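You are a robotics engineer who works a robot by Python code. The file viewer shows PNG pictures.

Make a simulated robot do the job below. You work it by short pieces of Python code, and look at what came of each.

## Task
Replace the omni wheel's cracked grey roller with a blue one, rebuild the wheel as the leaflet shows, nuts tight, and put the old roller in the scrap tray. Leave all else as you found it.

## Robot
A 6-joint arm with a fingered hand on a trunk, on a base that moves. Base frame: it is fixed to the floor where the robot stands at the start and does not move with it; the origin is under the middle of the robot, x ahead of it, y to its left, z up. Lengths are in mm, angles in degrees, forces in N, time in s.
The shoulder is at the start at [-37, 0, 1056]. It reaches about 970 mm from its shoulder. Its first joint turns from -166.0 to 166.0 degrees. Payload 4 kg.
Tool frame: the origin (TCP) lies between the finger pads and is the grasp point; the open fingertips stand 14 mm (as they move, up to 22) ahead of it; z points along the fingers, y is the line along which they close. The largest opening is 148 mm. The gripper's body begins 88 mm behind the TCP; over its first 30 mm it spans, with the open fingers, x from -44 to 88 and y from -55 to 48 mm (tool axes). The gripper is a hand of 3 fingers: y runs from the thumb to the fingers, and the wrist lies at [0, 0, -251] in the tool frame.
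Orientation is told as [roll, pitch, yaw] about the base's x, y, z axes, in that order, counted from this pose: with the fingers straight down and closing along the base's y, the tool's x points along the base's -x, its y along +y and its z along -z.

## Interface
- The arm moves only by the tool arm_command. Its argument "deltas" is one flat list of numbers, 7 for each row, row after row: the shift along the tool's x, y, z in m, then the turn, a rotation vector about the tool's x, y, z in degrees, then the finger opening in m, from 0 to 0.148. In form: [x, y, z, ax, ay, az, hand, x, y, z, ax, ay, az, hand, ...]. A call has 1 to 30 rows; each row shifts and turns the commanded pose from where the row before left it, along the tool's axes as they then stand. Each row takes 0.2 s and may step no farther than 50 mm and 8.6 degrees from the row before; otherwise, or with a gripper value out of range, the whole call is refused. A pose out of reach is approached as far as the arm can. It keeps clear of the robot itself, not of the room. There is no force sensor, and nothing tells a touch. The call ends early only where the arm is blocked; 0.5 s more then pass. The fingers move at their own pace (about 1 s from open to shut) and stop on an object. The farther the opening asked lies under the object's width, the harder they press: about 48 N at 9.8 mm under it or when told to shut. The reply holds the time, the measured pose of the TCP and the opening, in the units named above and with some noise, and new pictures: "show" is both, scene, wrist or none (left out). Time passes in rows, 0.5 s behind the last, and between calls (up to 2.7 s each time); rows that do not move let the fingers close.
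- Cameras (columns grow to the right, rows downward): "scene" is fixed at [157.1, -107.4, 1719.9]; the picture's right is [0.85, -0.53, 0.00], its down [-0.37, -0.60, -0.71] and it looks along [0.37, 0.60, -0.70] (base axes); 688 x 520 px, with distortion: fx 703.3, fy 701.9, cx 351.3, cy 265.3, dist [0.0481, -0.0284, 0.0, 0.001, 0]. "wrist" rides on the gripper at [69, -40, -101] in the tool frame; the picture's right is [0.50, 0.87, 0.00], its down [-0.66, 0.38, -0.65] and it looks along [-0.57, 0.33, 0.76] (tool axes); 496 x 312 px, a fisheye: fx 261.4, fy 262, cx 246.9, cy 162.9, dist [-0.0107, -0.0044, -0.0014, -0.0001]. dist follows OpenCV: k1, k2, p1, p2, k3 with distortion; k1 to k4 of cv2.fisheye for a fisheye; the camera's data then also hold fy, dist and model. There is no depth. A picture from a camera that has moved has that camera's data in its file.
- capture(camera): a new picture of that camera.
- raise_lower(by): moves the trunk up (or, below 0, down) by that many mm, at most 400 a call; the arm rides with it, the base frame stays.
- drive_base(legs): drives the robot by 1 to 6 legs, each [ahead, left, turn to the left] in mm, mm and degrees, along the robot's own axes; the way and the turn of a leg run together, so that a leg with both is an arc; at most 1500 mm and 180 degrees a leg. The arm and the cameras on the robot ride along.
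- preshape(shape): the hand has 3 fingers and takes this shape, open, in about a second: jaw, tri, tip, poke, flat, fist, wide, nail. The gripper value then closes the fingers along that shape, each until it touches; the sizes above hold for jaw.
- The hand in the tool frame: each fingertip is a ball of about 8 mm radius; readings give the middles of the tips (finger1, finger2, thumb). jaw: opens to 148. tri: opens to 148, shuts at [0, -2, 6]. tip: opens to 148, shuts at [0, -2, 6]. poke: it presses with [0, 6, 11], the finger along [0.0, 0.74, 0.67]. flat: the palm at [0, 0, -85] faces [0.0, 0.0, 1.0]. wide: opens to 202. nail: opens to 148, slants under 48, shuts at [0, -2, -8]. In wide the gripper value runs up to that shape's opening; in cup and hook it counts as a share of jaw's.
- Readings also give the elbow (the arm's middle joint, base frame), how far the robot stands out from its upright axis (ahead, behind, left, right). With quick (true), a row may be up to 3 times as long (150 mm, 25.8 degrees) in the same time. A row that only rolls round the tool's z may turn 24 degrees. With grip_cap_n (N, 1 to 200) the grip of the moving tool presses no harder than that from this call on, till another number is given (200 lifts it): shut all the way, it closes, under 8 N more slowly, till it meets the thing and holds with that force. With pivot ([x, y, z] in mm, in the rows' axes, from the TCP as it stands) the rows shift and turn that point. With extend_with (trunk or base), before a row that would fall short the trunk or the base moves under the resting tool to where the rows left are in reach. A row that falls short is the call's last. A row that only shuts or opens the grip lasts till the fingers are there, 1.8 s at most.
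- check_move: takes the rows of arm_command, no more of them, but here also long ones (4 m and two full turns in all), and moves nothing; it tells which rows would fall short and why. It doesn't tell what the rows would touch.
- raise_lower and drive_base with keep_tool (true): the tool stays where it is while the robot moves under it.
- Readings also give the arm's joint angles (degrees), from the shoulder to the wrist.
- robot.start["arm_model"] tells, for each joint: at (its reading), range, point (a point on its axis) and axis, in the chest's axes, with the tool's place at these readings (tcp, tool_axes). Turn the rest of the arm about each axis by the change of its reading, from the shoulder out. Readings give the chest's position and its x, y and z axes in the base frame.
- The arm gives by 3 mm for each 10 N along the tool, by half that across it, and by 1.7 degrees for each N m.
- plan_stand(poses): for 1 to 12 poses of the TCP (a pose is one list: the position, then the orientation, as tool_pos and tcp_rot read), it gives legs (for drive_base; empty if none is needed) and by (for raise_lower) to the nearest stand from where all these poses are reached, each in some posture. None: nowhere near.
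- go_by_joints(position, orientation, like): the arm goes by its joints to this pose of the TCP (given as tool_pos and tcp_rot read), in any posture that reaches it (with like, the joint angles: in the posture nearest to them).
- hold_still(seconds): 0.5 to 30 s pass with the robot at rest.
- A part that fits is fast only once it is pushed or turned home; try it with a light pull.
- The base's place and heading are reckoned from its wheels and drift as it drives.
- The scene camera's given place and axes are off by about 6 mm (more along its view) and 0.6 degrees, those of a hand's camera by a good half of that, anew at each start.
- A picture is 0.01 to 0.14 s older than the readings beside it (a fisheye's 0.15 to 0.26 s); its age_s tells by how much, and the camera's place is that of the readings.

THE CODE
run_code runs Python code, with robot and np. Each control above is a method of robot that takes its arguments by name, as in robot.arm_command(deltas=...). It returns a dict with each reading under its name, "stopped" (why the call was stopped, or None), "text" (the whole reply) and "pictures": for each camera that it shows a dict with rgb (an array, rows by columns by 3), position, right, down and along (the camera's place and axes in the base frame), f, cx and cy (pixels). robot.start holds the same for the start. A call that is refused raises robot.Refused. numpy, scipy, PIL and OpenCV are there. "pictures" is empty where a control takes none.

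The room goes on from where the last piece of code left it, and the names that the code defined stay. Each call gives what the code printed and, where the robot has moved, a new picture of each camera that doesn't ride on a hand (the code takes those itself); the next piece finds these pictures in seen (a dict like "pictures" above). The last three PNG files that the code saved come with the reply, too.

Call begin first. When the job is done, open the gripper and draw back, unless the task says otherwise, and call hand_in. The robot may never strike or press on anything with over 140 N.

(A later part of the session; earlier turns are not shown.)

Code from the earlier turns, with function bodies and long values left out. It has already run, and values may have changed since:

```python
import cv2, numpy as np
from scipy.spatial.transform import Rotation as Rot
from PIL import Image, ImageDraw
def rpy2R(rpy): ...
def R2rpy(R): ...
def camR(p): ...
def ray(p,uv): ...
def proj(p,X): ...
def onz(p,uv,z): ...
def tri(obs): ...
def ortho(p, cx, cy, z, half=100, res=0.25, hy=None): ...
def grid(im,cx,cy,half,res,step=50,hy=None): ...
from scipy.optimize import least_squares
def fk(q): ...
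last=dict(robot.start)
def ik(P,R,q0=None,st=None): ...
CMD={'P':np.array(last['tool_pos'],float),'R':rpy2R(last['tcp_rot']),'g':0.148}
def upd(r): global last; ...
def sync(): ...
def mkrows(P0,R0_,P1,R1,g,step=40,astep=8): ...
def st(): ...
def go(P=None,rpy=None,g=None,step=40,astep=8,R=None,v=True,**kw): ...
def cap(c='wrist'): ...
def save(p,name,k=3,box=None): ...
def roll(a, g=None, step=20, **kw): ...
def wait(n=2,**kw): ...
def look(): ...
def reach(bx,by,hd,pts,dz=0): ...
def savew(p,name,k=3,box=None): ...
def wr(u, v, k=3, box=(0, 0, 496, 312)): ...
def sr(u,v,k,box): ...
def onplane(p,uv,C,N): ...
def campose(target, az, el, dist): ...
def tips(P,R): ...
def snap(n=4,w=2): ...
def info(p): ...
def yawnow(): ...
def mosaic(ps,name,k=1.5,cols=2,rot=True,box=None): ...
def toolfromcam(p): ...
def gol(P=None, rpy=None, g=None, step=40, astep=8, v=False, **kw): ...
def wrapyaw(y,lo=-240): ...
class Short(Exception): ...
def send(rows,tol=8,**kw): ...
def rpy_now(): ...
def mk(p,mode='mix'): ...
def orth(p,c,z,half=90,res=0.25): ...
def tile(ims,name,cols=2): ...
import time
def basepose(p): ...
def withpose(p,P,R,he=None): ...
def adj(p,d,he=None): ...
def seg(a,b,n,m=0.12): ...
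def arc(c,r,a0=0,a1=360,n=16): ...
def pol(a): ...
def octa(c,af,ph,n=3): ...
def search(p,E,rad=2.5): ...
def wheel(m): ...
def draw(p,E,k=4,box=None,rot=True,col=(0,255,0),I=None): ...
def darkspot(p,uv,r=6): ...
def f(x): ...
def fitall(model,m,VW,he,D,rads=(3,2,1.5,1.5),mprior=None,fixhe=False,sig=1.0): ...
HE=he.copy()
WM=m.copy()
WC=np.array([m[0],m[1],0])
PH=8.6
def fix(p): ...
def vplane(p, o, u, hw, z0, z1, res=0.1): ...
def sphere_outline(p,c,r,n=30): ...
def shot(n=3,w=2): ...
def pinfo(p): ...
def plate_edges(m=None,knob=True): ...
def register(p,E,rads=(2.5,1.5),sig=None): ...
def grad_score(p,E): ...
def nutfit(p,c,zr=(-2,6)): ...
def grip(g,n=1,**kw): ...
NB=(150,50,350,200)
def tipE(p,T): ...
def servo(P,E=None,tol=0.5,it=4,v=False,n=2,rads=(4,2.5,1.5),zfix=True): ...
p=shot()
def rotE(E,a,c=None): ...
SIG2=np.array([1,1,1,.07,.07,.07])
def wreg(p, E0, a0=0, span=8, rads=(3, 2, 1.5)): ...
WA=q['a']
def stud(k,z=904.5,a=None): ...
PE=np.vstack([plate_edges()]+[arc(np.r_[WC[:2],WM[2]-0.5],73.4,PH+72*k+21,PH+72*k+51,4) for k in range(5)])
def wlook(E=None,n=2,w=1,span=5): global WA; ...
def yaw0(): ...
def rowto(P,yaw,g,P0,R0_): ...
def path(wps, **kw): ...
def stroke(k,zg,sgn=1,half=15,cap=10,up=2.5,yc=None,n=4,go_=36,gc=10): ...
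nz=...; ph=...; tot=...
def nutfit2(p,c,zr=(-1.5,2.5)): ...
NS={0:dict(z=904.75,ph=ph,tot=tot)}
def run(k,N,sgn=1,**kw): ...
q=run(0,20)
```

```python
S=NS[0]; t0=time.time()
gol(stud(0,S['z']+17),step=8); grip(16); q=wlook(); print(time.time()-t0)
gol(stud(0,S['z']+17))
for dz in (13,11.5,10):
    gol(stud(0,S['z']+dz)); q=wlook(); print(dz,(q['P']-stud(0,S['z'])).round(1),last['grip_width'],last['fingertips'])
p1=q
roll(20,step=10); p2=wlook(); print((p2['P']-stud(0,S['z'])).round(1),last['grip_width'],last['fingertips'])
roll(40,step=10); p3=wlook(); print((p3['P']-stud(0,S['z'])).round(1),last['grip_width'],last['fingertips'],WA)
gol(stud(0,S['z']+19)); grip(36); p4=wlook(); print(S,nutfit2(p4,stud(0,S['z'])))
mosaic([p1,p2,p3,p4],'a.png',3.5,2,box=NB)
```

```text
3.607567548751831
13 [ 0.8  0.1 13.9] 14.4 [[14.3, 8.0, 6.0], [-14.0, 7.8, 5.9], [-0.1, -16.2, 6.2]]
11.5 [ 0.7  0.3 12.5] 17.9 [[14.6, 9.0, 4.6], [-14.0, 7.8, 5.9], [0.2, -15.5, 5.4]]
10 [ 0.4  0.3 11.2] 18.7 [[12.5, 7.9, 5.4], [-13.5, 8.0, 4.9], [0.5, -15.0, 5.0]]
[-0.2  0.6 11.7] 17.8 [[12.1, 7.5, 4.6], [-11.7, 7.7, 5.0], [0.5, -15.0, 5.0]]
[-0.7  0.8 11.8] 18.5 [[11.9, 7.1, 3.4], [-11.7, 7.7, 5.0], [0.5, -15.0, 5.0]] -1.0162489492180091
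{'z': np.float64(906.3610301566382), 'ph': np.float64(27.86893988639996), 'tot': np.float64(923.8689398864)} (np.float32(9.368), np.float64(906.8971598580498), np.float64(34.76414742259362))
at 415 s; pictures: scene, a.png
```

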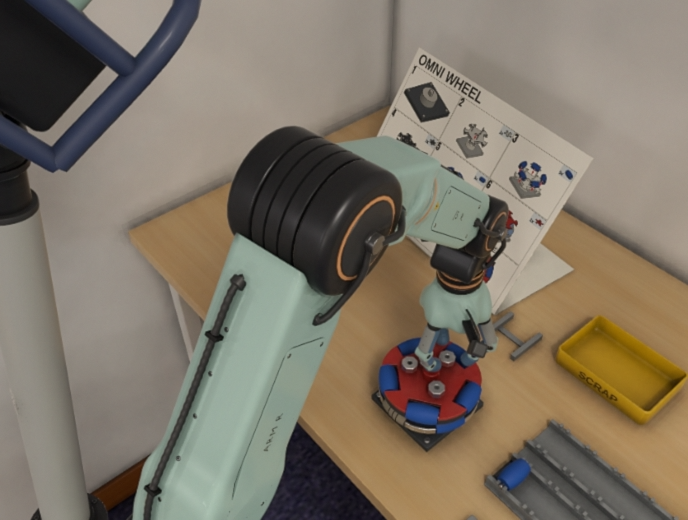

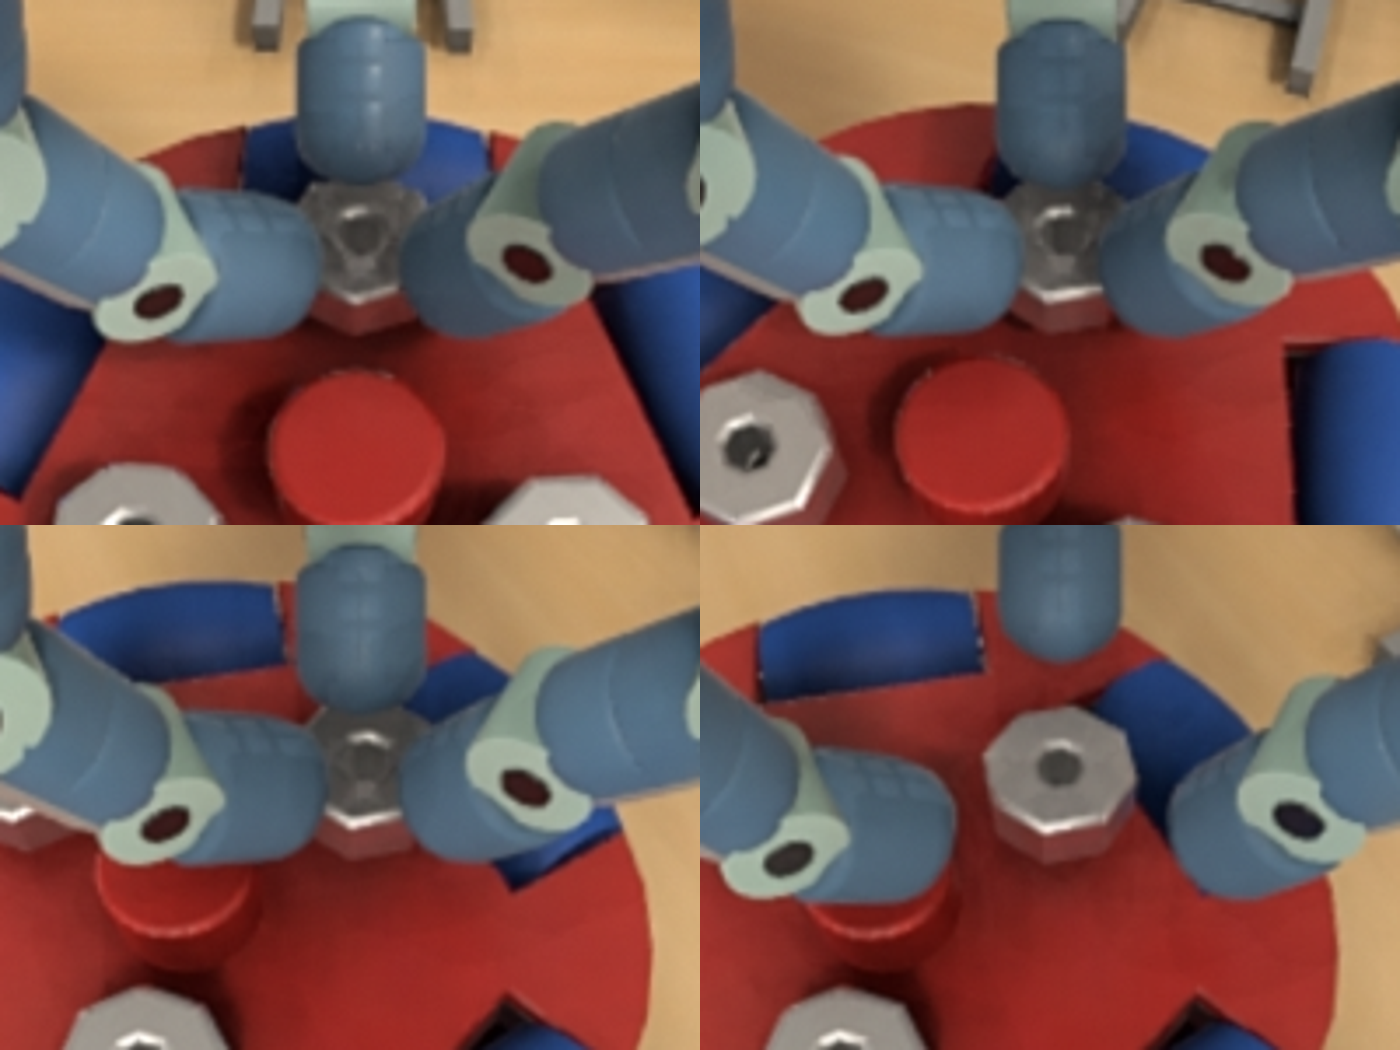

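```python
NS[0].update(z=906.7,ph=34.8,tot=976)
def rollto(y,g=None):
    d=y-rpy_now()[2]
    if abs(d)>0.01: roll(d,g=g,step=23.5)
def spin(k,sgn=1,y0=-200,y1=80,press=10.3,g=16):
    S=NS[k]
    if sgn<0: y0,y1=y1,y0
    z=S['z']; gol(stud(k,z+19),g=g); rollto(y0); q=wlook(n=1); 
    s=stud(k,z); path([(s+[0,0,14],y0,g),(s+[0,0,press],y0,g),(s+[0,0,press],y0,g)])
    n=int(np.ceil(abs(y1-y0)/20)); rows=[[0,0,0,0,0,-(y1-y0)/n,g/1000]]*n
    send(rows); w=(last['grip_width'],np.mean([np.hypot(*t[:2]) for t in last['fingertips']]),np.mean([t[2] for t in last['fingertips']]),last['tool_pos'][2]-z)
    gol(stud(k,z+19),g=g); grip(38); q=wlook()
    sc_,z2,ph2=nutfit2(q,stud(k,z)); ex=(y1-y0)*0.95; d=(ph2-S['ph']-ex+22.5)%45-22.5+ex; S['tot']+=d; S['ph']=ph2; S['z']=z2
    print('grip',np.round(w,1),'WA %.1f'%WA,'z %.2f turn %.0f tot %.0f sc %.1f'%(z2,d,S['tot'],sc_)); return q
t0=time.time()
qs=[spin(0) for i in range(2)]; print(time.time()-t0)
mosaic(qs,'a.png',3.5,2,box=NB)
```

```text
grip [17.5 13.6  4.9 14.1] WA -1.2 z 907.73 turn 282 tot 1258 sc 9.9
grip [15.4 15.6  6.1 11.5] WA -1.2 z 908.30 turn 262 tot 1520 sc 9.6
33.418516874313354
at 434 s; pictures: scene, a.png
```

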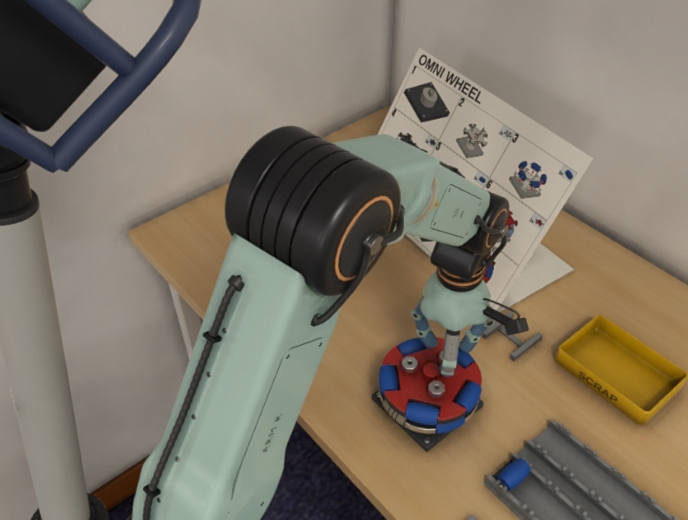

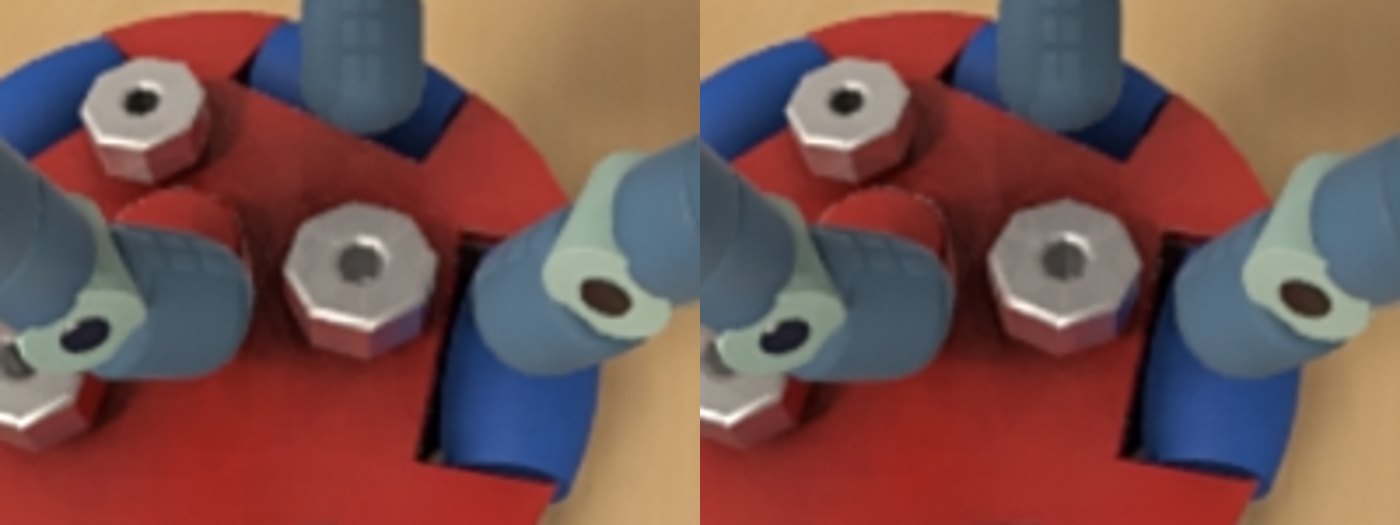

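```python
qs=[]
for i in range(4):
    z0=NS[0]['z']; qs.append(spin(0))
    if NS[0]['z']-z0<0.4: break
mosaic(qs,'a.png',3.5,2,box=NB)
```

```text
grip [16.4 15.9  6.  12.4] WA -1.1 z 908.82 turn 255 tot 1774 sc 9.9
grip [16.9 16.2  5.7 11.1] WA -1.2 z 908.33 turn 267 tot 2041 sc 9.8
at 454 s; pictures: scene, a.png
```

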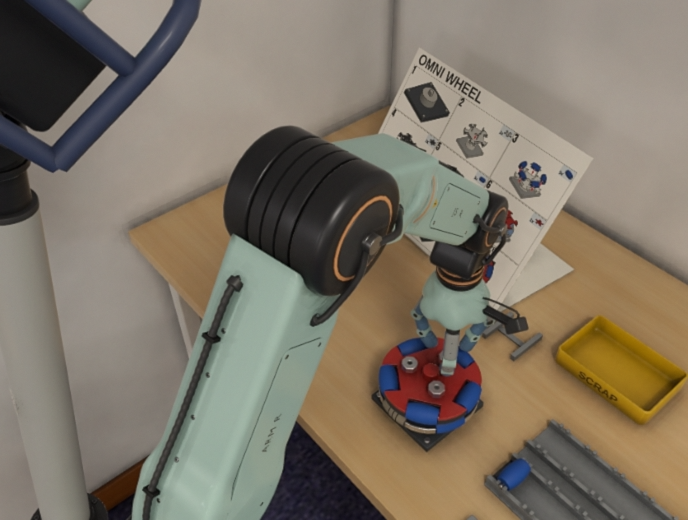

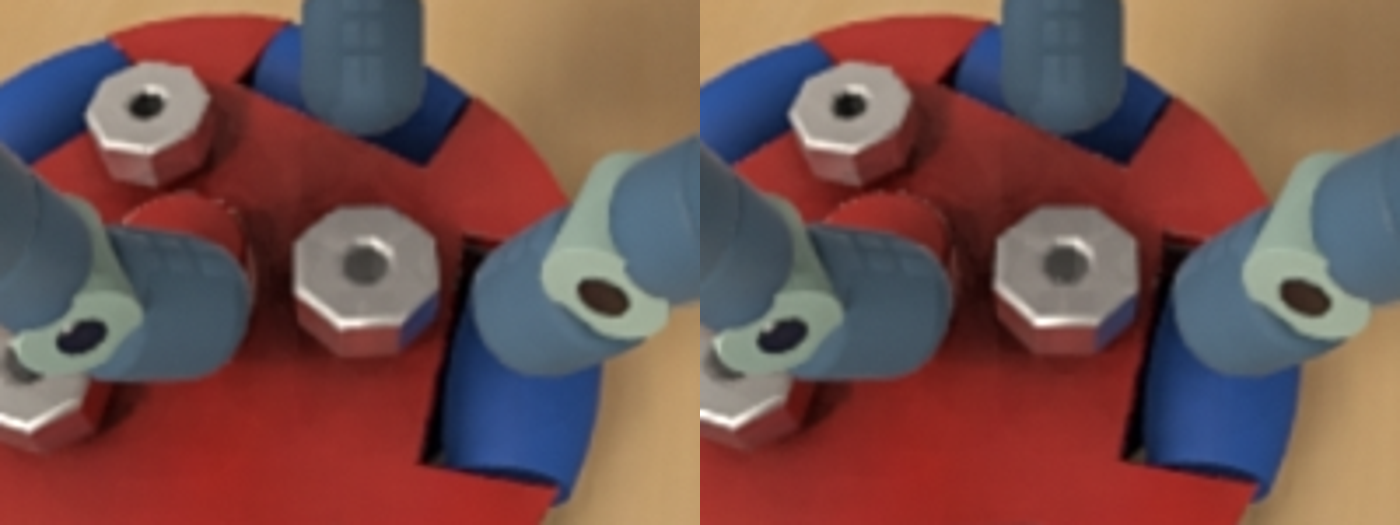

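```python
gol(stud(0,960),g=148); rollto(-20)
PV=[]
for P,y in [((490,115,900),-20),((490,115,900),-110),((490,115,900),-200),((490,115,900),60)]:
    if not PV: gol([P[0],P[1],960])
    gol(P); rollto(y); PV.append(shot())
rollto(-20)
RV=[]
for P,y in [((610,170,915),-20),((610,170,915),-200),((630,60,915),-200),((630,60,915),-110),((630,60,915),-20),((660,120,915),60)]:
    gol(P); rollto(y); RV.append(shot())
tile([grid(ortho(p,500,115,824,60,0.25,100),500,115,60,0.25,20,100) for p in PV],'a.png')
tile([grid(ortho(p,650,90,838,120,0.4,150),650,90,120,0.4,20,150) for p in RV],'b.png')
```

```text
at 482 s; pictures: scene, a.png, b.png
```

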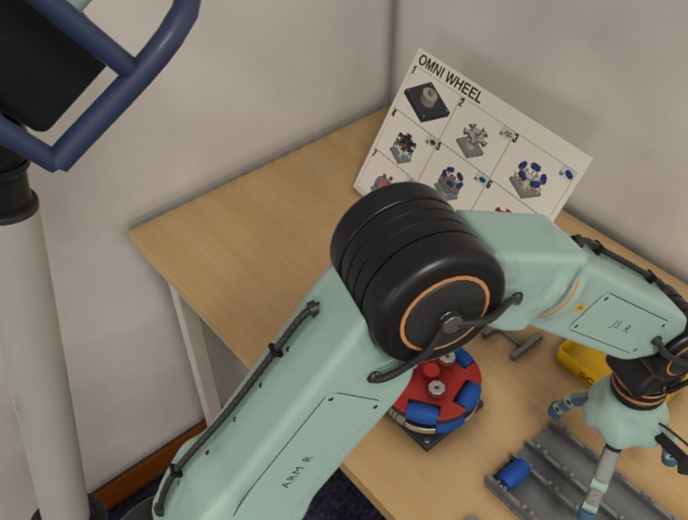

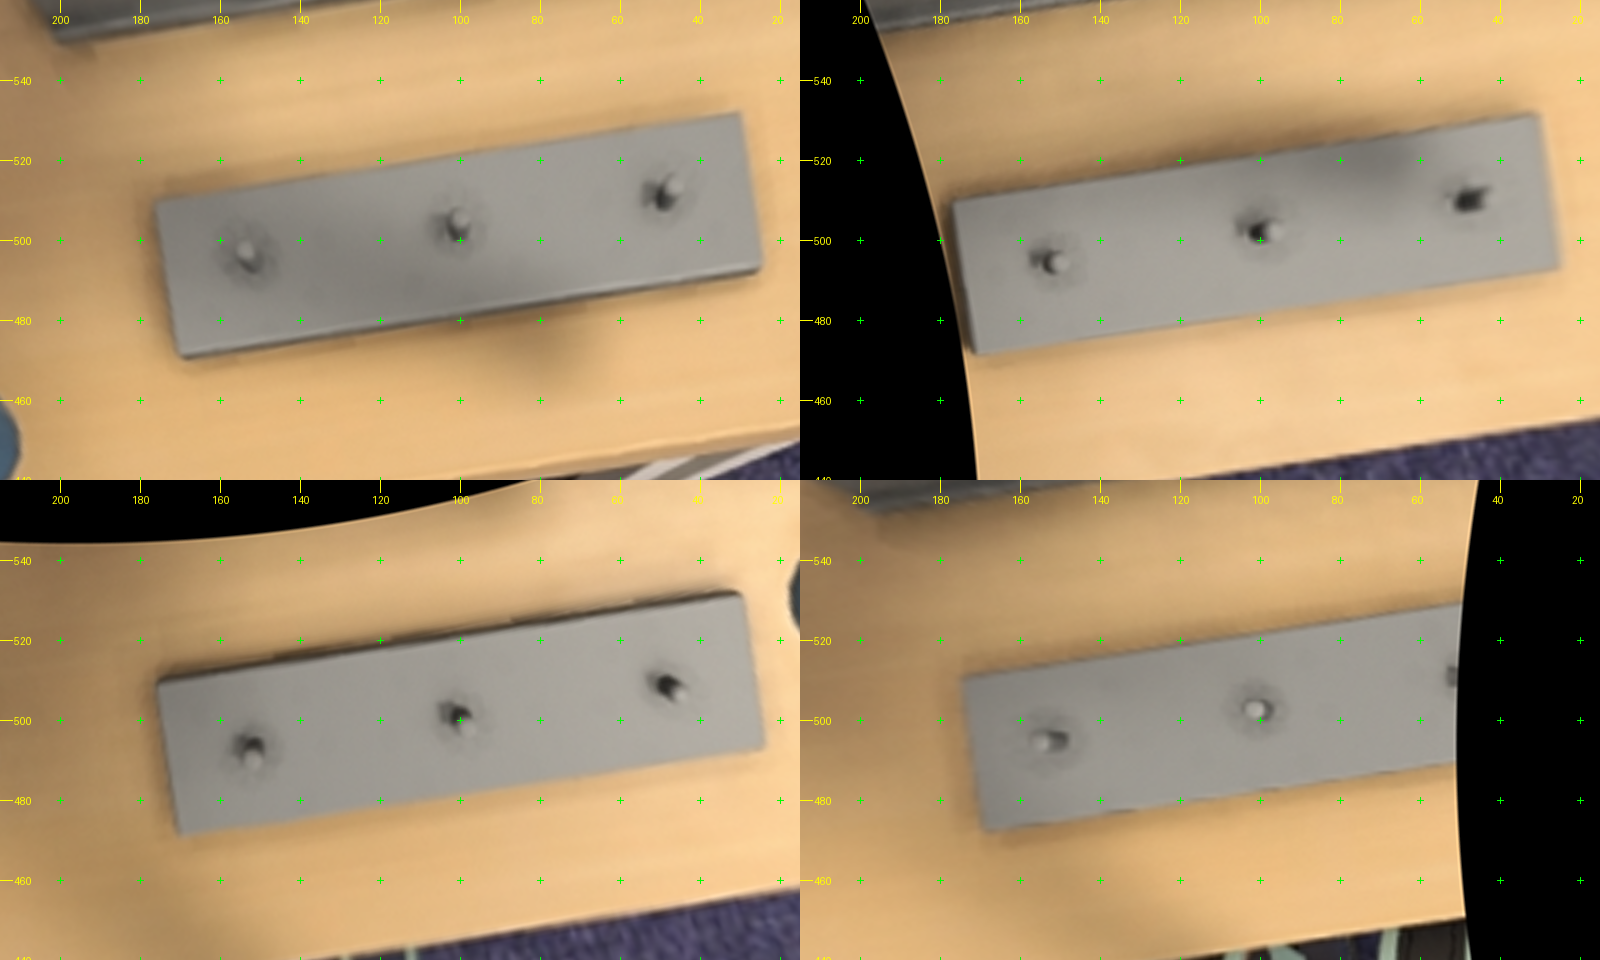

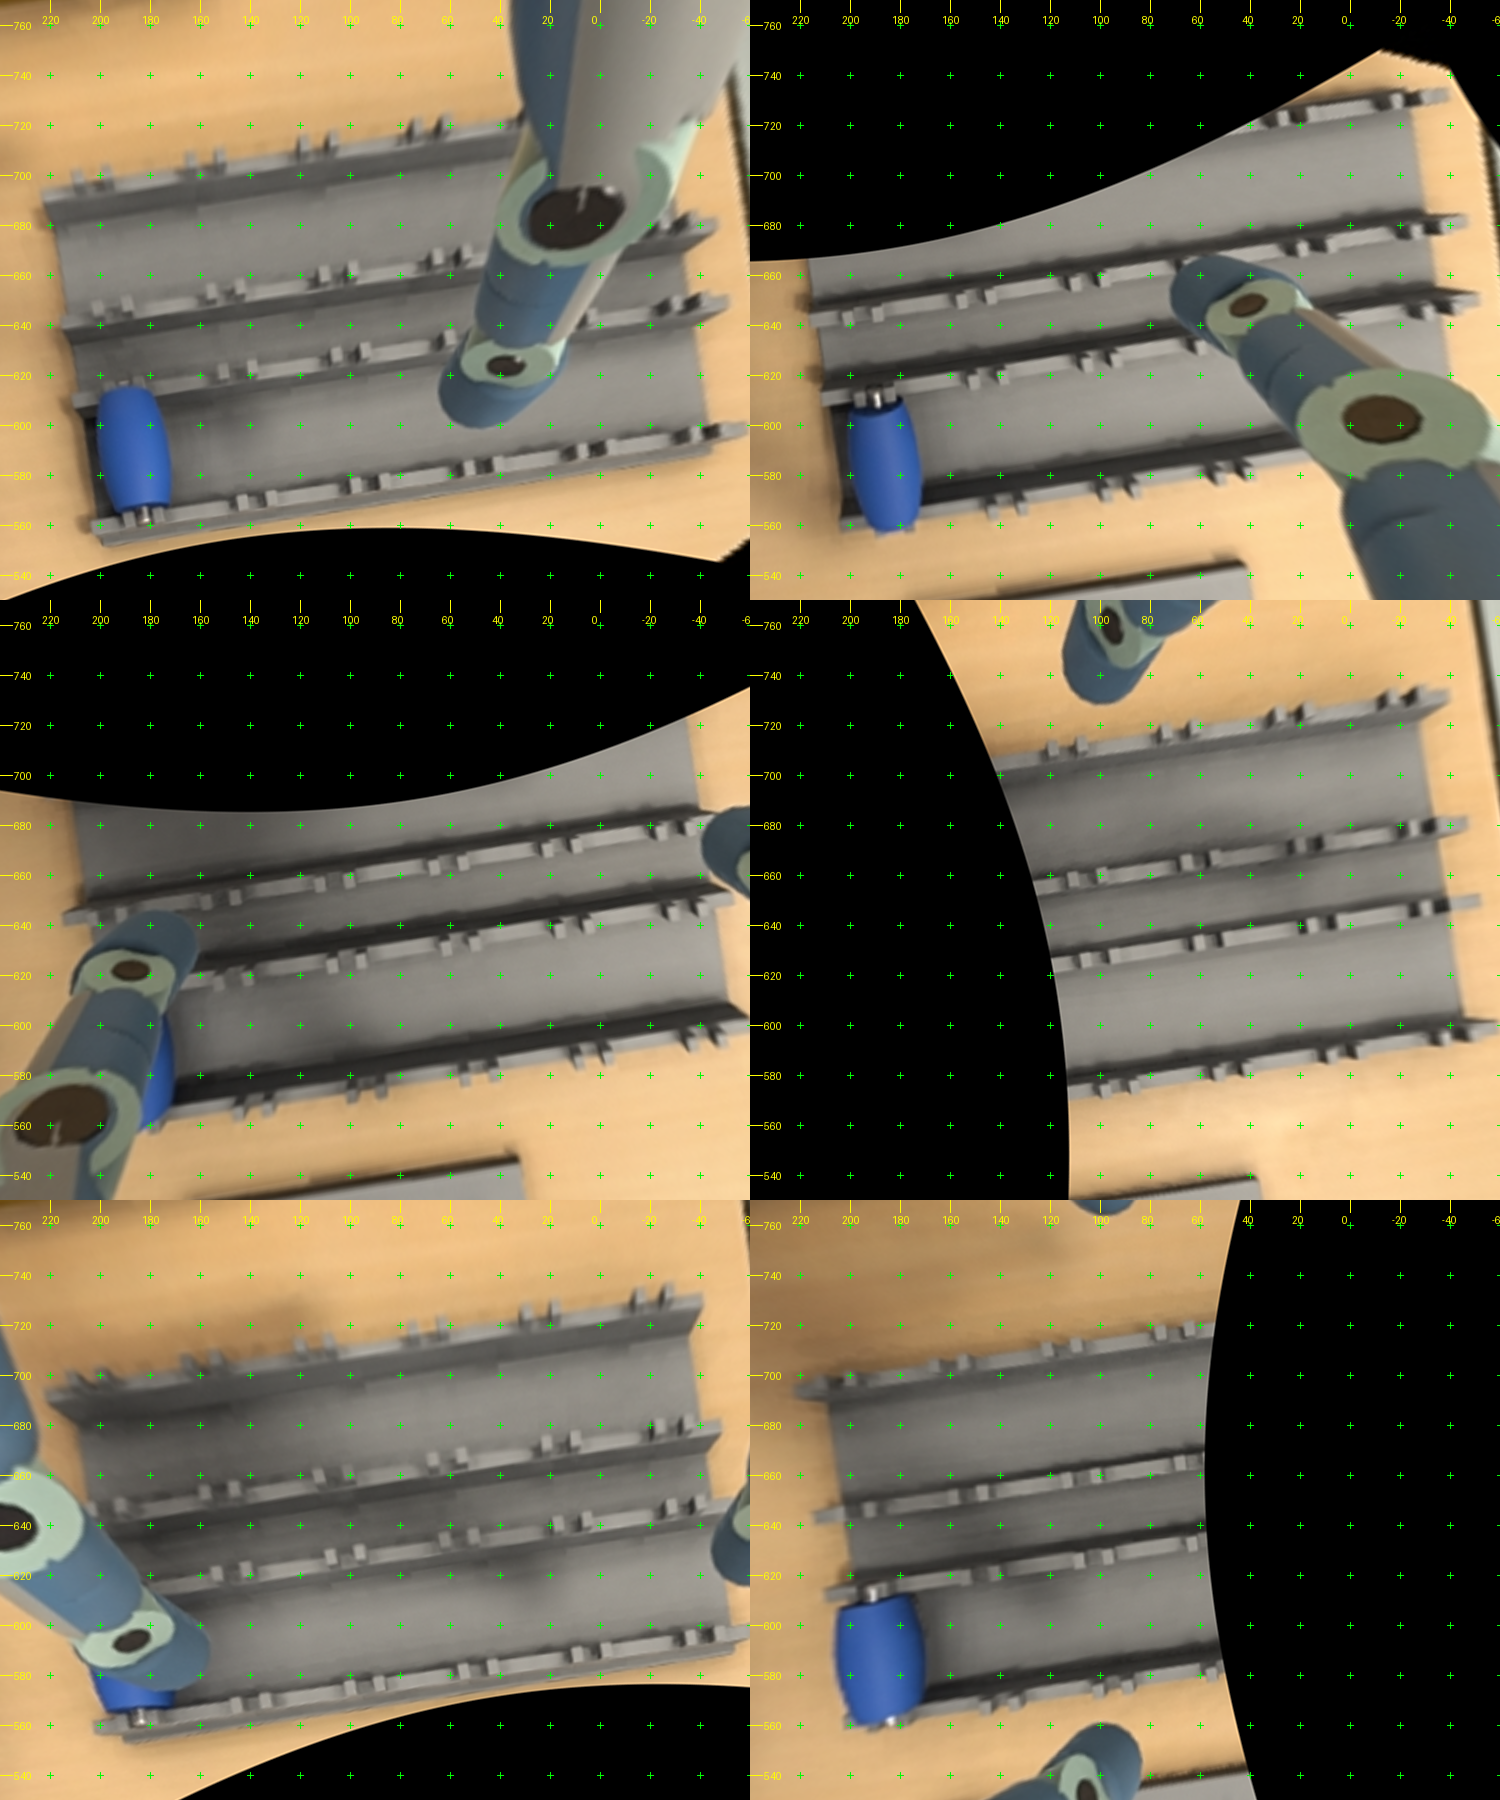

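```python
def rect(c,ph,hx,hy,n=8):
    u=pol(ph);v=pol(ph+90); c=np.array(c,float)
    return np.vstack([seg(c+hx*u-hy*v,c+hx*u+hy*v,max(3,int(n*hy/max(hx,hy))),0.1),seg(c-hx*u-hy*v,c-hx*u+hy*v,max(3,int(n*hy/max(hx,hy))),0.1),seg(c-hx*u+hy*v,c+hx*u+hy*v,max(3,int(n*hx/max(hx,hy))),0.1),seg(c-hx*u-hy*v,c+hx*u-hy*v,max(3,int(n*hx/max(hx,hy))),0.1)])
def pegm(m): return rect(m[:3],m[3],m[4],m[5],20)
mp,_,Dp,s=fitall(pegm,np.array([501.5,100.5,824,8.6,19.8,73.5]),PV,HE,np.zeros((4,6)),rads=(2.5,1.5,1.2),fixhe=True); print(mp,Dp)
PA=[adj(p,d) for p,d in zip(PV,Dp)]
def o2w(cx,cy,hx,hy,res,u,v,z): return np.array([cx+hx-v*res,cy+hy-u*res,z])
mk=[[(246,251),(459,218),(674,186)],[(1060-800,263),(1275-800,231),(1490-800,199)],[(254,760-480),(466,728-480),(678,696-480)],[(1043-800,742-480),(1254-800,709-480),None]]
for j in range(3): print(tri([(pa,proj(p,o2w(500,115,60,100,0.25,*m_[j],824))) for p,pa,m_ in zip(PV,PA,mk) if m_[j]]))
tile([grid(ortho(p,590,165,842,50,0.15,55),590,165,50,0.15,10,55) for p in (RV[0],RV[1],RV[5],RV[4])],'a.png')
```

```text
[501.39 100.09 824.2    8.62  19.56  74.24] [[-0.16  0.04 -0.04  0.    0.01 -0.  ]
 [ 0.11 -0.35  0.03 -0.01 -0.   -0.  ]
 [ 0.17  0.31 -0.04  0.01 -0.    0.  ]
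 [-0.13  0.    0.05  0.    0.    0.  ]]
(array([493.79, 150.95, 830.55]), [array([-0.7, -0.5]), array([-0. ,  0.3]), array([ 0.1, -1. ]), array([0.7, 1.1])])
(array([501.58,  99.75, 831.11]), [array([-0.8, -0.3]), array([ 0.3, -0.1]), array([ 0.5, -0.8]), array([1. , 1.1])])
(array([508.86,  49.19, 832.13]), [array([0.2, 0.1]), array([ 0. , -0.3]), array([0.4, 0.3])])
at 482 s; pictures: a.png
```

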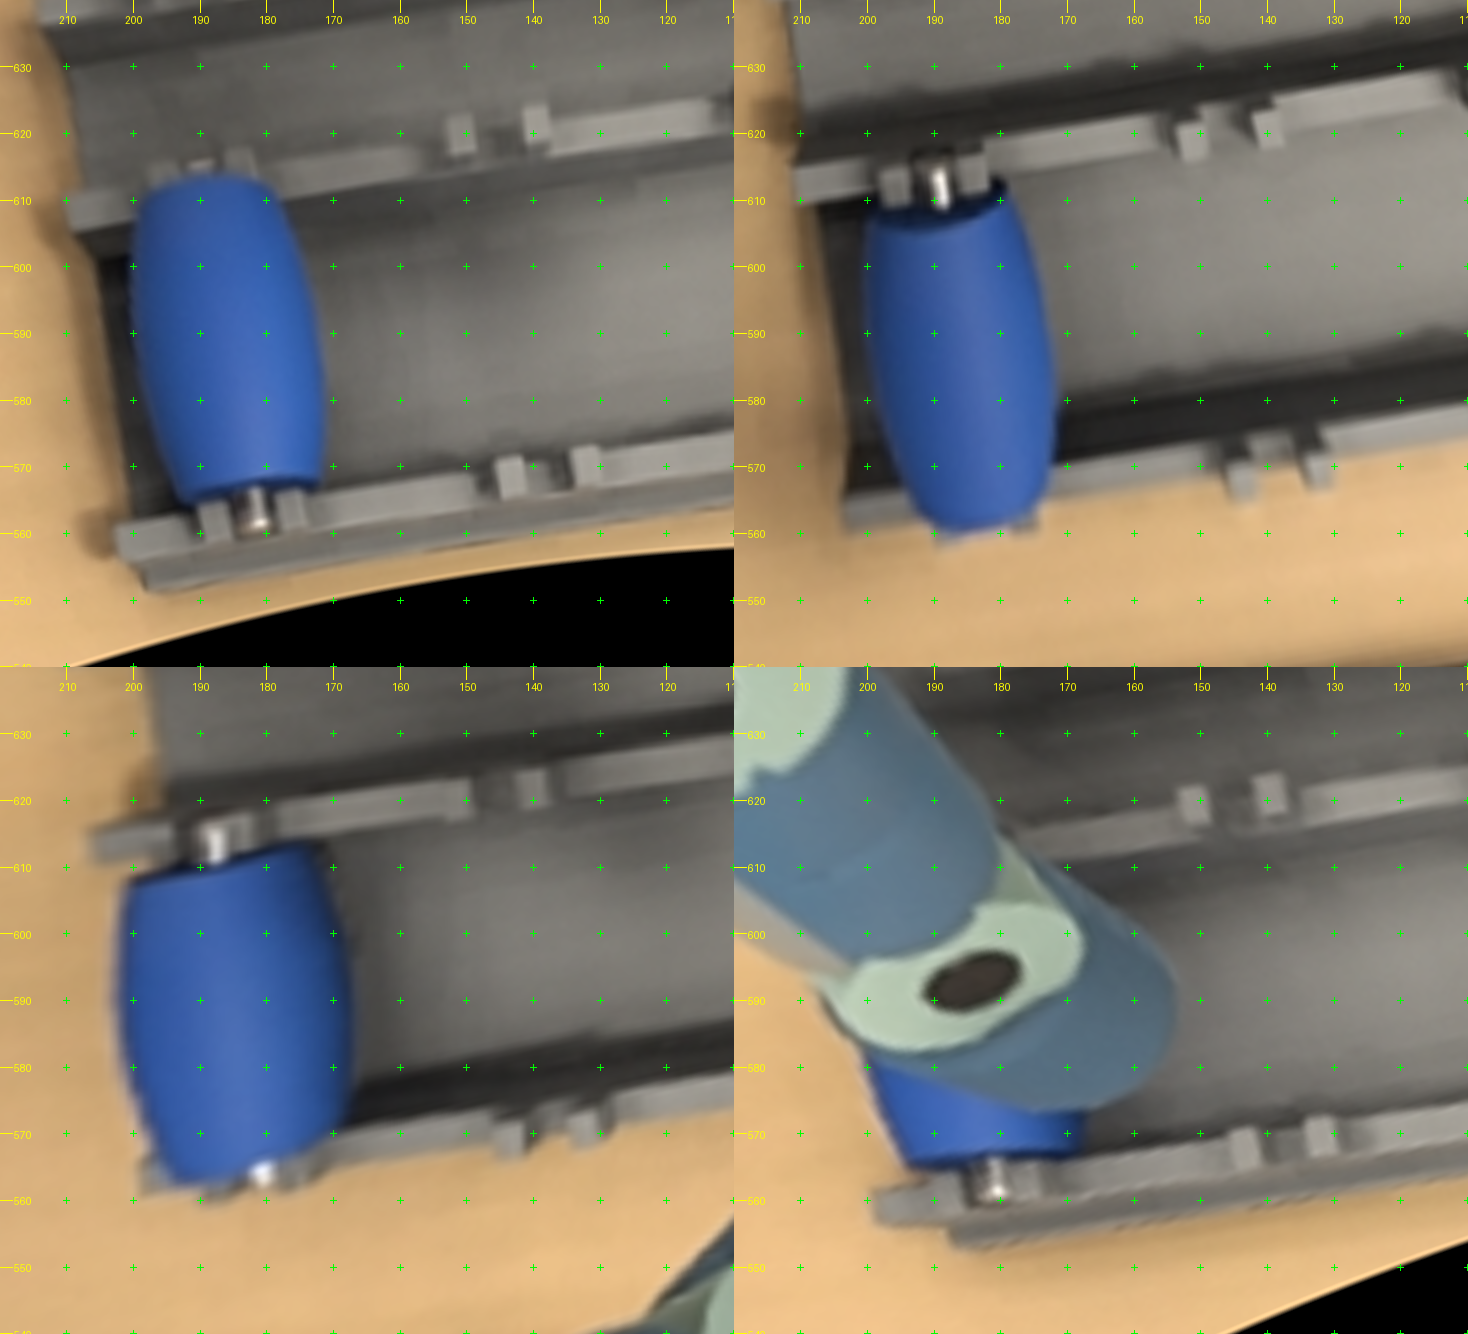

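```python
MP=mp.copy(); PEG=[np.r_[MP[:2],824.2]+s_*51.5*pol(98.62) for s_ in (1,0,-1)]; print(PEG)
PGE=pegm(MP)
gol([660,120,960],g=38); rollto(yaw0()); gol(stud(0,960)); gol(stud(0,925)); q=wlook(); print(nutfit2(q,stud(0,908.3)))
z=908.3
gol(stud(0,z+8),step=8); wlook(); gol(stud(0,z+2.5)); q0=wlook(); print(q0['P']-stud(0,z))
grip(10,2,grip_cap_n=10); q1=shot(); pinfo(q1)
gol(CMD['P']+[0,0,4],step=2); q2=wreg(shot(),PE,WA,2); pinfo(q2); print(q2['d'],q2['P'],nutfit2(q2,stud(0,z+3),(-3,3)))
mosaic([q0,q1,q2],'a.png',3.5,2,box=NB)
```

```text
[array([493.67, 151.01, 824.2 ]), array([501.39, 100.09, 824.2 ]), array([509.11,  49.17, 824.2 ])]
(np.float32(9.115391), np.float64(907.8474740458819), np.float64(19.144425305015968))
[0.28 0.13 2.11]
P [598.51 356.73 910.09] [ -0.07  -0.05 -22.7 ] err [ 0.94  0.02 -0.32] w 22.2 tips [[15.5, 7.9, 4.3], [-14.3, 8.3, 5.4], [-0.2, -16.6, 5.4]]
P [597.94 357.08 914.1 ] [ -0.1   -0.07 -22.69] err [ 0.37  0.37 -0.31] w 22.4 tips [[15.5, 7.9, 4.3], [-14.3, 8.3, 5.4], [0.0, -18.5, 5.5]]
[-0.89 -0.04  0.14  0.    0.   -0.  ] [597.94 357.08 914.1 ] (np.float32(7.634964), np.float64(912.6909742924771), np.float64(19.343674967138245))
at 493 s; pictures: scene, a.png
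```

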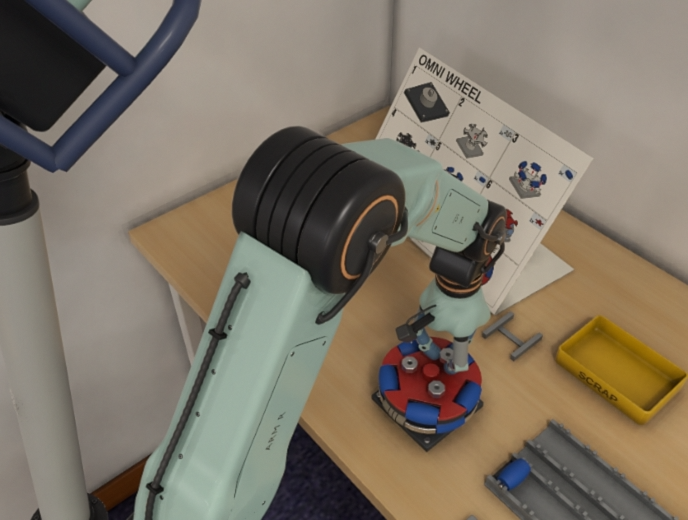

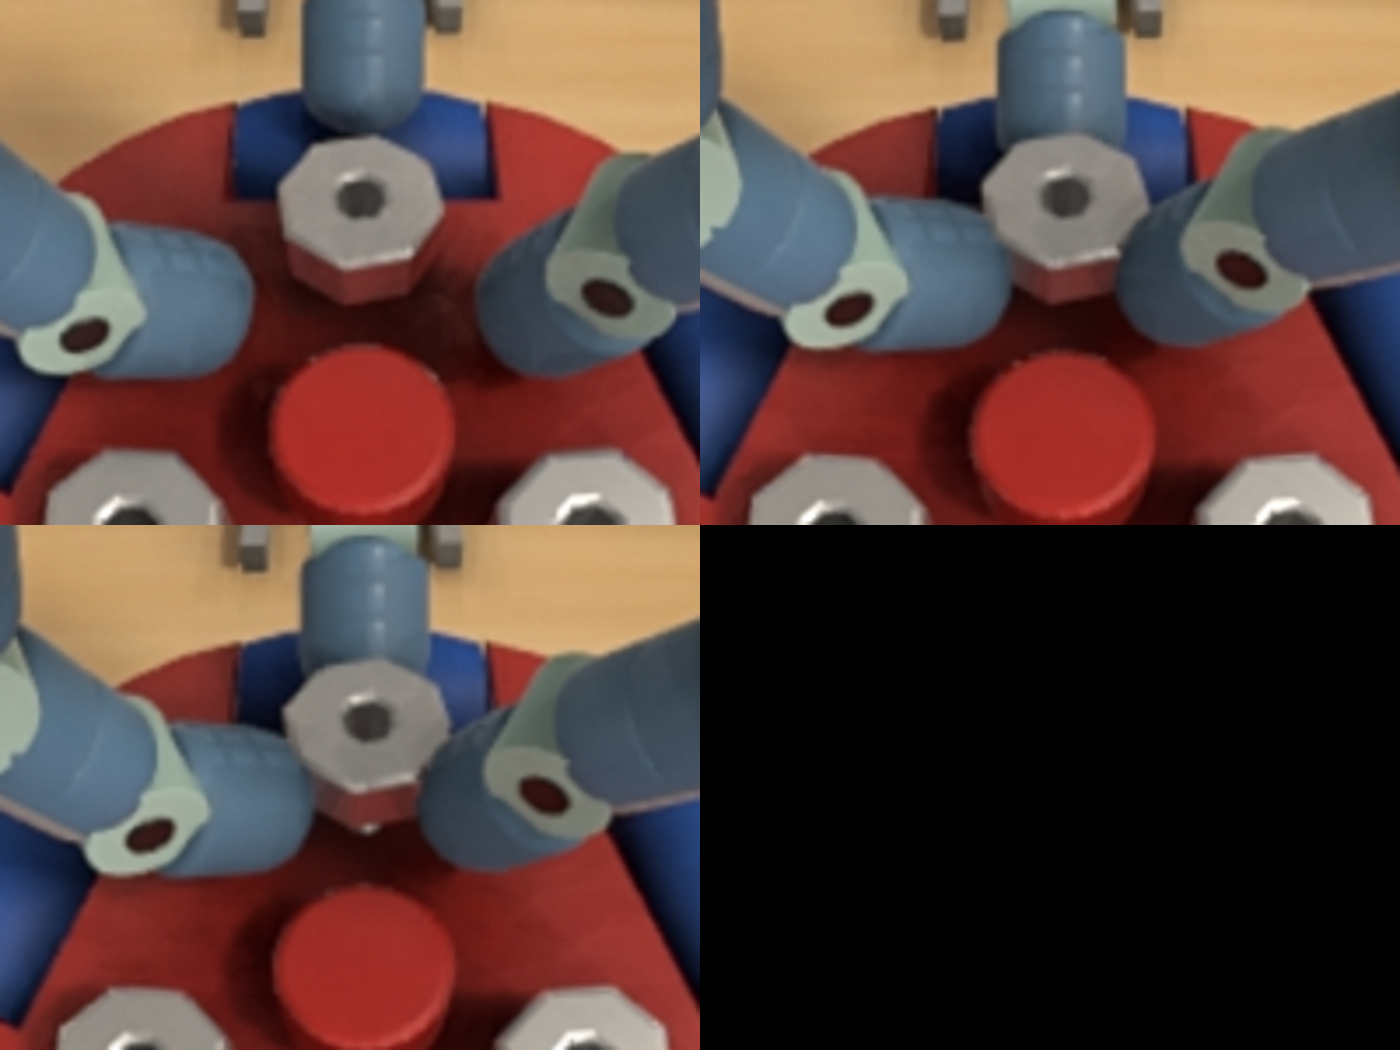

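```python
def nut_in_hand(p,c0=(0,0,2.0),tilt=True):
    # pose of the nut's top centre in the tool frame
    P,R=p['P'],p['R']; c=P+R@np.array(c0,float)
    best=max((grad_score(p,np.vstack([octa(c+[dx,dy,0],22.1,ph,4),arc(c+[dx,dy,0],3.45,n=10)])),dx,dy,ph) for dx in np.arange(-2,2.1,0.5) for dy in np.arange(-2,2.1,0.5) for ph in np.arange(0,45,3))
    x=np.array([best[1],best[2],0,best[3],0,0])
    def mod(x):
        E=np.vstack([octa(np.zeros(3),22.1,x[3],4),arc(np.zeros(3),3.45,n=10)]); T=Rot.from_rotvec(np.radians([x[4],x[5],0])).as_matrix()
        return np.c_[E[:,:3]@T.T+c+x[:3],E[:,3:]@T.T]
    for rad in (1.5,1.0):
        t,nr,w=search(p,mod(x),rad)
        def f(x):
            e=((proj(p,mod(x)[:,:3])-t)*nr).sum(1); return np.r_[x[2]/1.0,x[4:]/(5 if tilt else .01),w*np.sign(e)*np.sqrt(np.log1p((e/0.6)**2))*2]
        x=least_squares(f,x).x
    return R.T@(c+x[:3]-P),x[3:],mod(x)
gol(CMD['P']+[0,0,20],step=5); q3=wreg(shot(),PE,WA,2); c,a,E=nut_in_hand(q3); print(c,a)
I1=draw(q3,E,5,(180,50,320,200))
gol(CMD['P']+[0,0,25]); gol([PEG[0][0],PEG[0][1],955],[0,0,-21.4]); gol(PEG[0]+[0,0,40]); 
p=shot(); q=register(p,PGE,sig=SIG2); print(q['d']); c,a,E=nut_in_hand(q); print(c,a)
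I2=draw(q,np.vstack([E,PGE,arc(PEG[0]+[0,0,7],2.7)]),5,(180,50,320,200))
tile([I1,I2],'a.png'); draw(q,PGE,3).save('b.png')
```

```text
[ 0.04 -1.19  1.58] [21.94 -1.05  0.16]
[-0.21 -0.86 -0.92  0.01  0.01 -0.02]
[-0.59 -0.79  2.61] [21.   -2.8  -0.47]
at 498 s; pictures: scene, a.png, b.png
```

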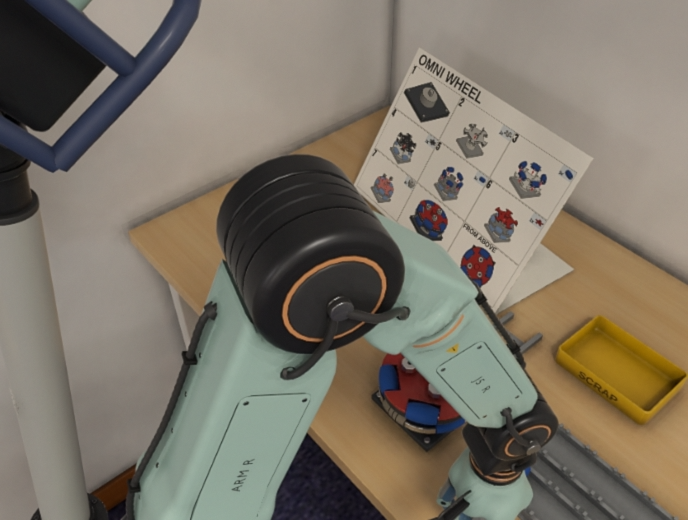

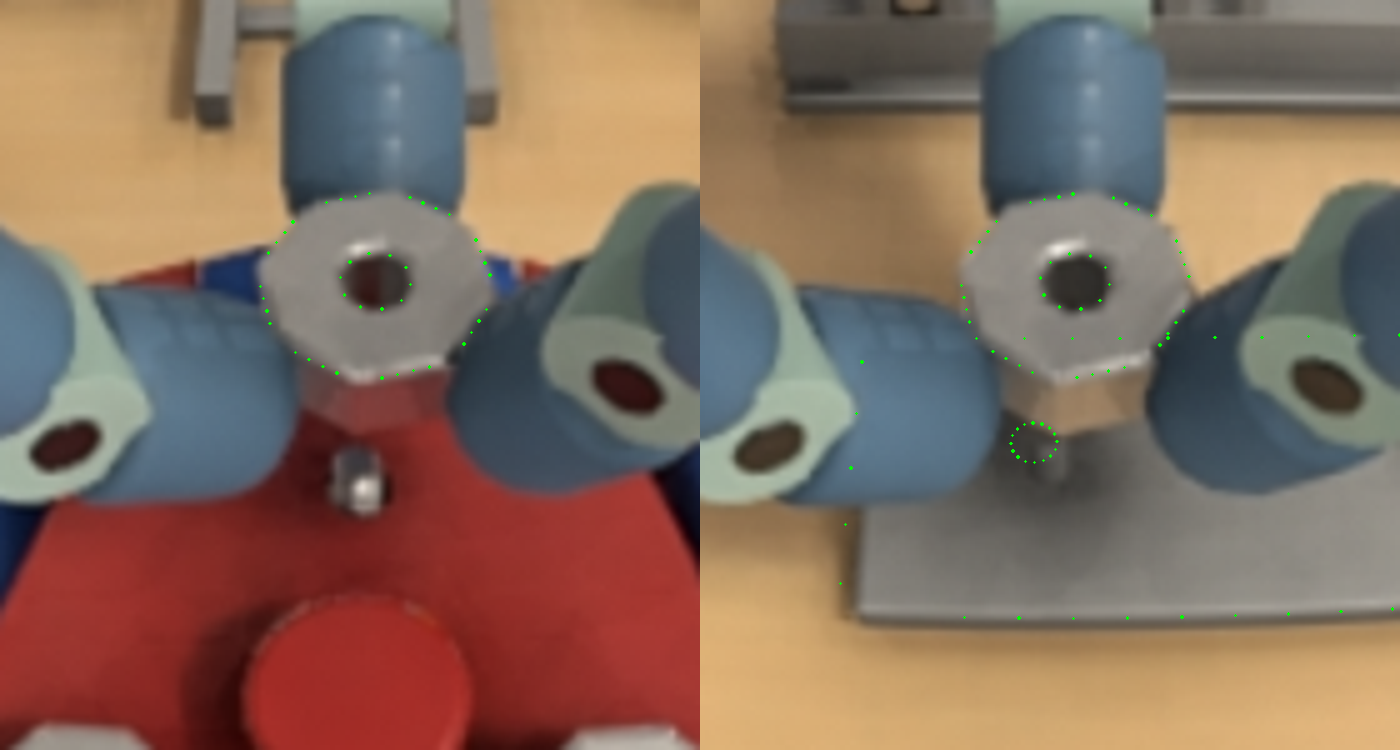

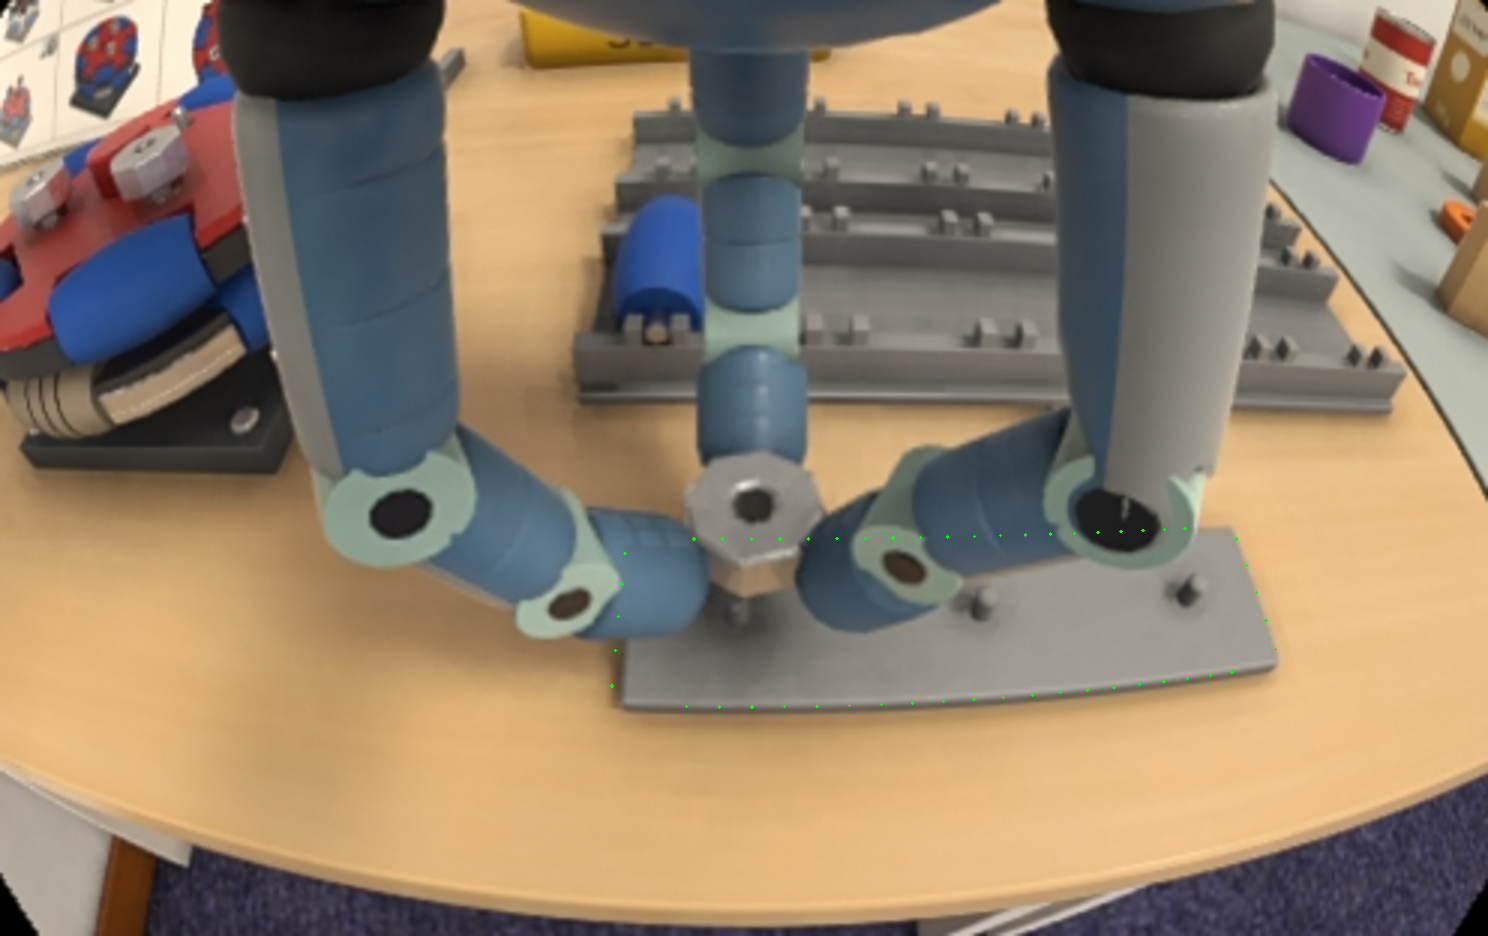

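```python
def tool_cam(p):
    return withpose(p,np.zeros(3),np.eye(3))
TC=tool_cam(q)
def joint(uv,off=9):
    # finger1 plane, disc face offset towards the camera
    rad=np.array([.866,.5,0]); n=np.array([.5,-.866,0])
    X=onplane(TC,uv,n*off,n); return np.array([X@rad,X[2]])
print('g20',joint(wr(400,513),10),joint(wr(569,604),8.5))
print('g40',joint(wr(169,263,1.5),10),joint(wr(252,313,1.5),8.5))
print('g148',joint(wr(217,534),10),joint(wr(268,700),8.5))
print('base',joint(wr(340,60),0),joint(wr(325,50),0))
print('nail40',joint(wr(121,734-468,1.5),10),joint(wr(229,775-468,1.5),8.5))
```

```text
g20 [ 47.56 -39.04] [33.62 -6.43]
g40 [ 54.19 -41.01] [43.28 -8.12]
g148 [ 65.91 -47.1 ] [ 77.93 -14.5 ]
base [ 38.09 -82.45] [ 39.1  -83.77]
nail40 [ 63.47 -45.9 ] [ 47.95 -15.31]
at 498 s; pictures: none, as the robot has not moved
```

```python
def finger_pts(w):
    G=[0,20,40,148,202]
    f=lambda a: np.interp(w,G,a)
    return np.array([[36,-100],[f([42,47.5,54,66,72]),f([-37,-39,-41,-47,-52])],[f([24,33.6,43.3,78,100]),f([-5,-6.4,-8,-14.5,-25])],[w/2+8,f([6,6,6,6,-12])]])
_mc={}
def handmask(w):
    w=int(round(w/2)*2)
    if w in _mc: return _mc[w]
    M=np.zeros((312,496),np.uint8); F=finger_pts(w)
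    for a in np.radians([30,150,270]):
        J=np.c_[F[:,0]*np.cos(a),F[:,0]*np.sin(a),F[:,1]]
        for (A,B,r0,r1) in [(J[0],J[1],14,12.5),(J[1],J[2],12.5,11),(J[2],J[3],11,10.5)]:
            for t in np.linspace(0,1,12):
                o=proj(TC,sphere_outline(TC,A+(B-A)*t,r0+(r1-r0)*t,16)); cv2.fillPoly(M,[np.round(o).astype(np.int32)],1)
    M[292:]=1; _mc[w]=M; return M
_search=search
def search(p,E,rad=2.5):
    t,nr,w=_search(p,E,rad)
    if p.get('model')=='fisheye':
        M=p.get('mask'); M=handmask(p['w']) if M is None else M
        uv=np.round(np.atleast_2d(proj(p,E[:,:3]))).astype(int); w=w*(1-M[np.clip(uv[:,1],0,311),np.clip(uv[:,0],0,495)])
    return t,nr,w
def addmask(p,balls):
    M=handmask(p['w']).copy()
    for c,r in balls: cv2.fillPoly(M,[np.round(proj(TC,sphere_outline(TC,np.array(c,float),r,16))).astype(np.int32)],1)
    p=dict(p); p['mask']=M; return p
NUTB=[((0,0,5),13),((0,0,10),12)]
def nomask(p):
    p=dict(p); p['mask']=np.zeros((312,496),np.uint8); return p
q=register(addmask(p,NUTB),PGE,(6,3,1.5),sig=SIG2*1.5); print(q['d'])
I=draw(q,np.vstack([PGE]+[arc(g_+[0,0,7],2.7) for g_ in PEG]),3); 
M=cv2.resize(q['mask'],None,fx=3,fy=3,interpolation=cv2.INTER_NEAREST)[::-1,::-1]; A=np.array(I); A[cv2.Canny(np.ascontiguousarray(M*255),50,100)>0]=(255,0,255); Image.fromarray(A).save('a.png')
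```

```text
[-1.23  0.78  1.02  0.01  0.01 -0.04]
at 498 s; pictures: a.png
```

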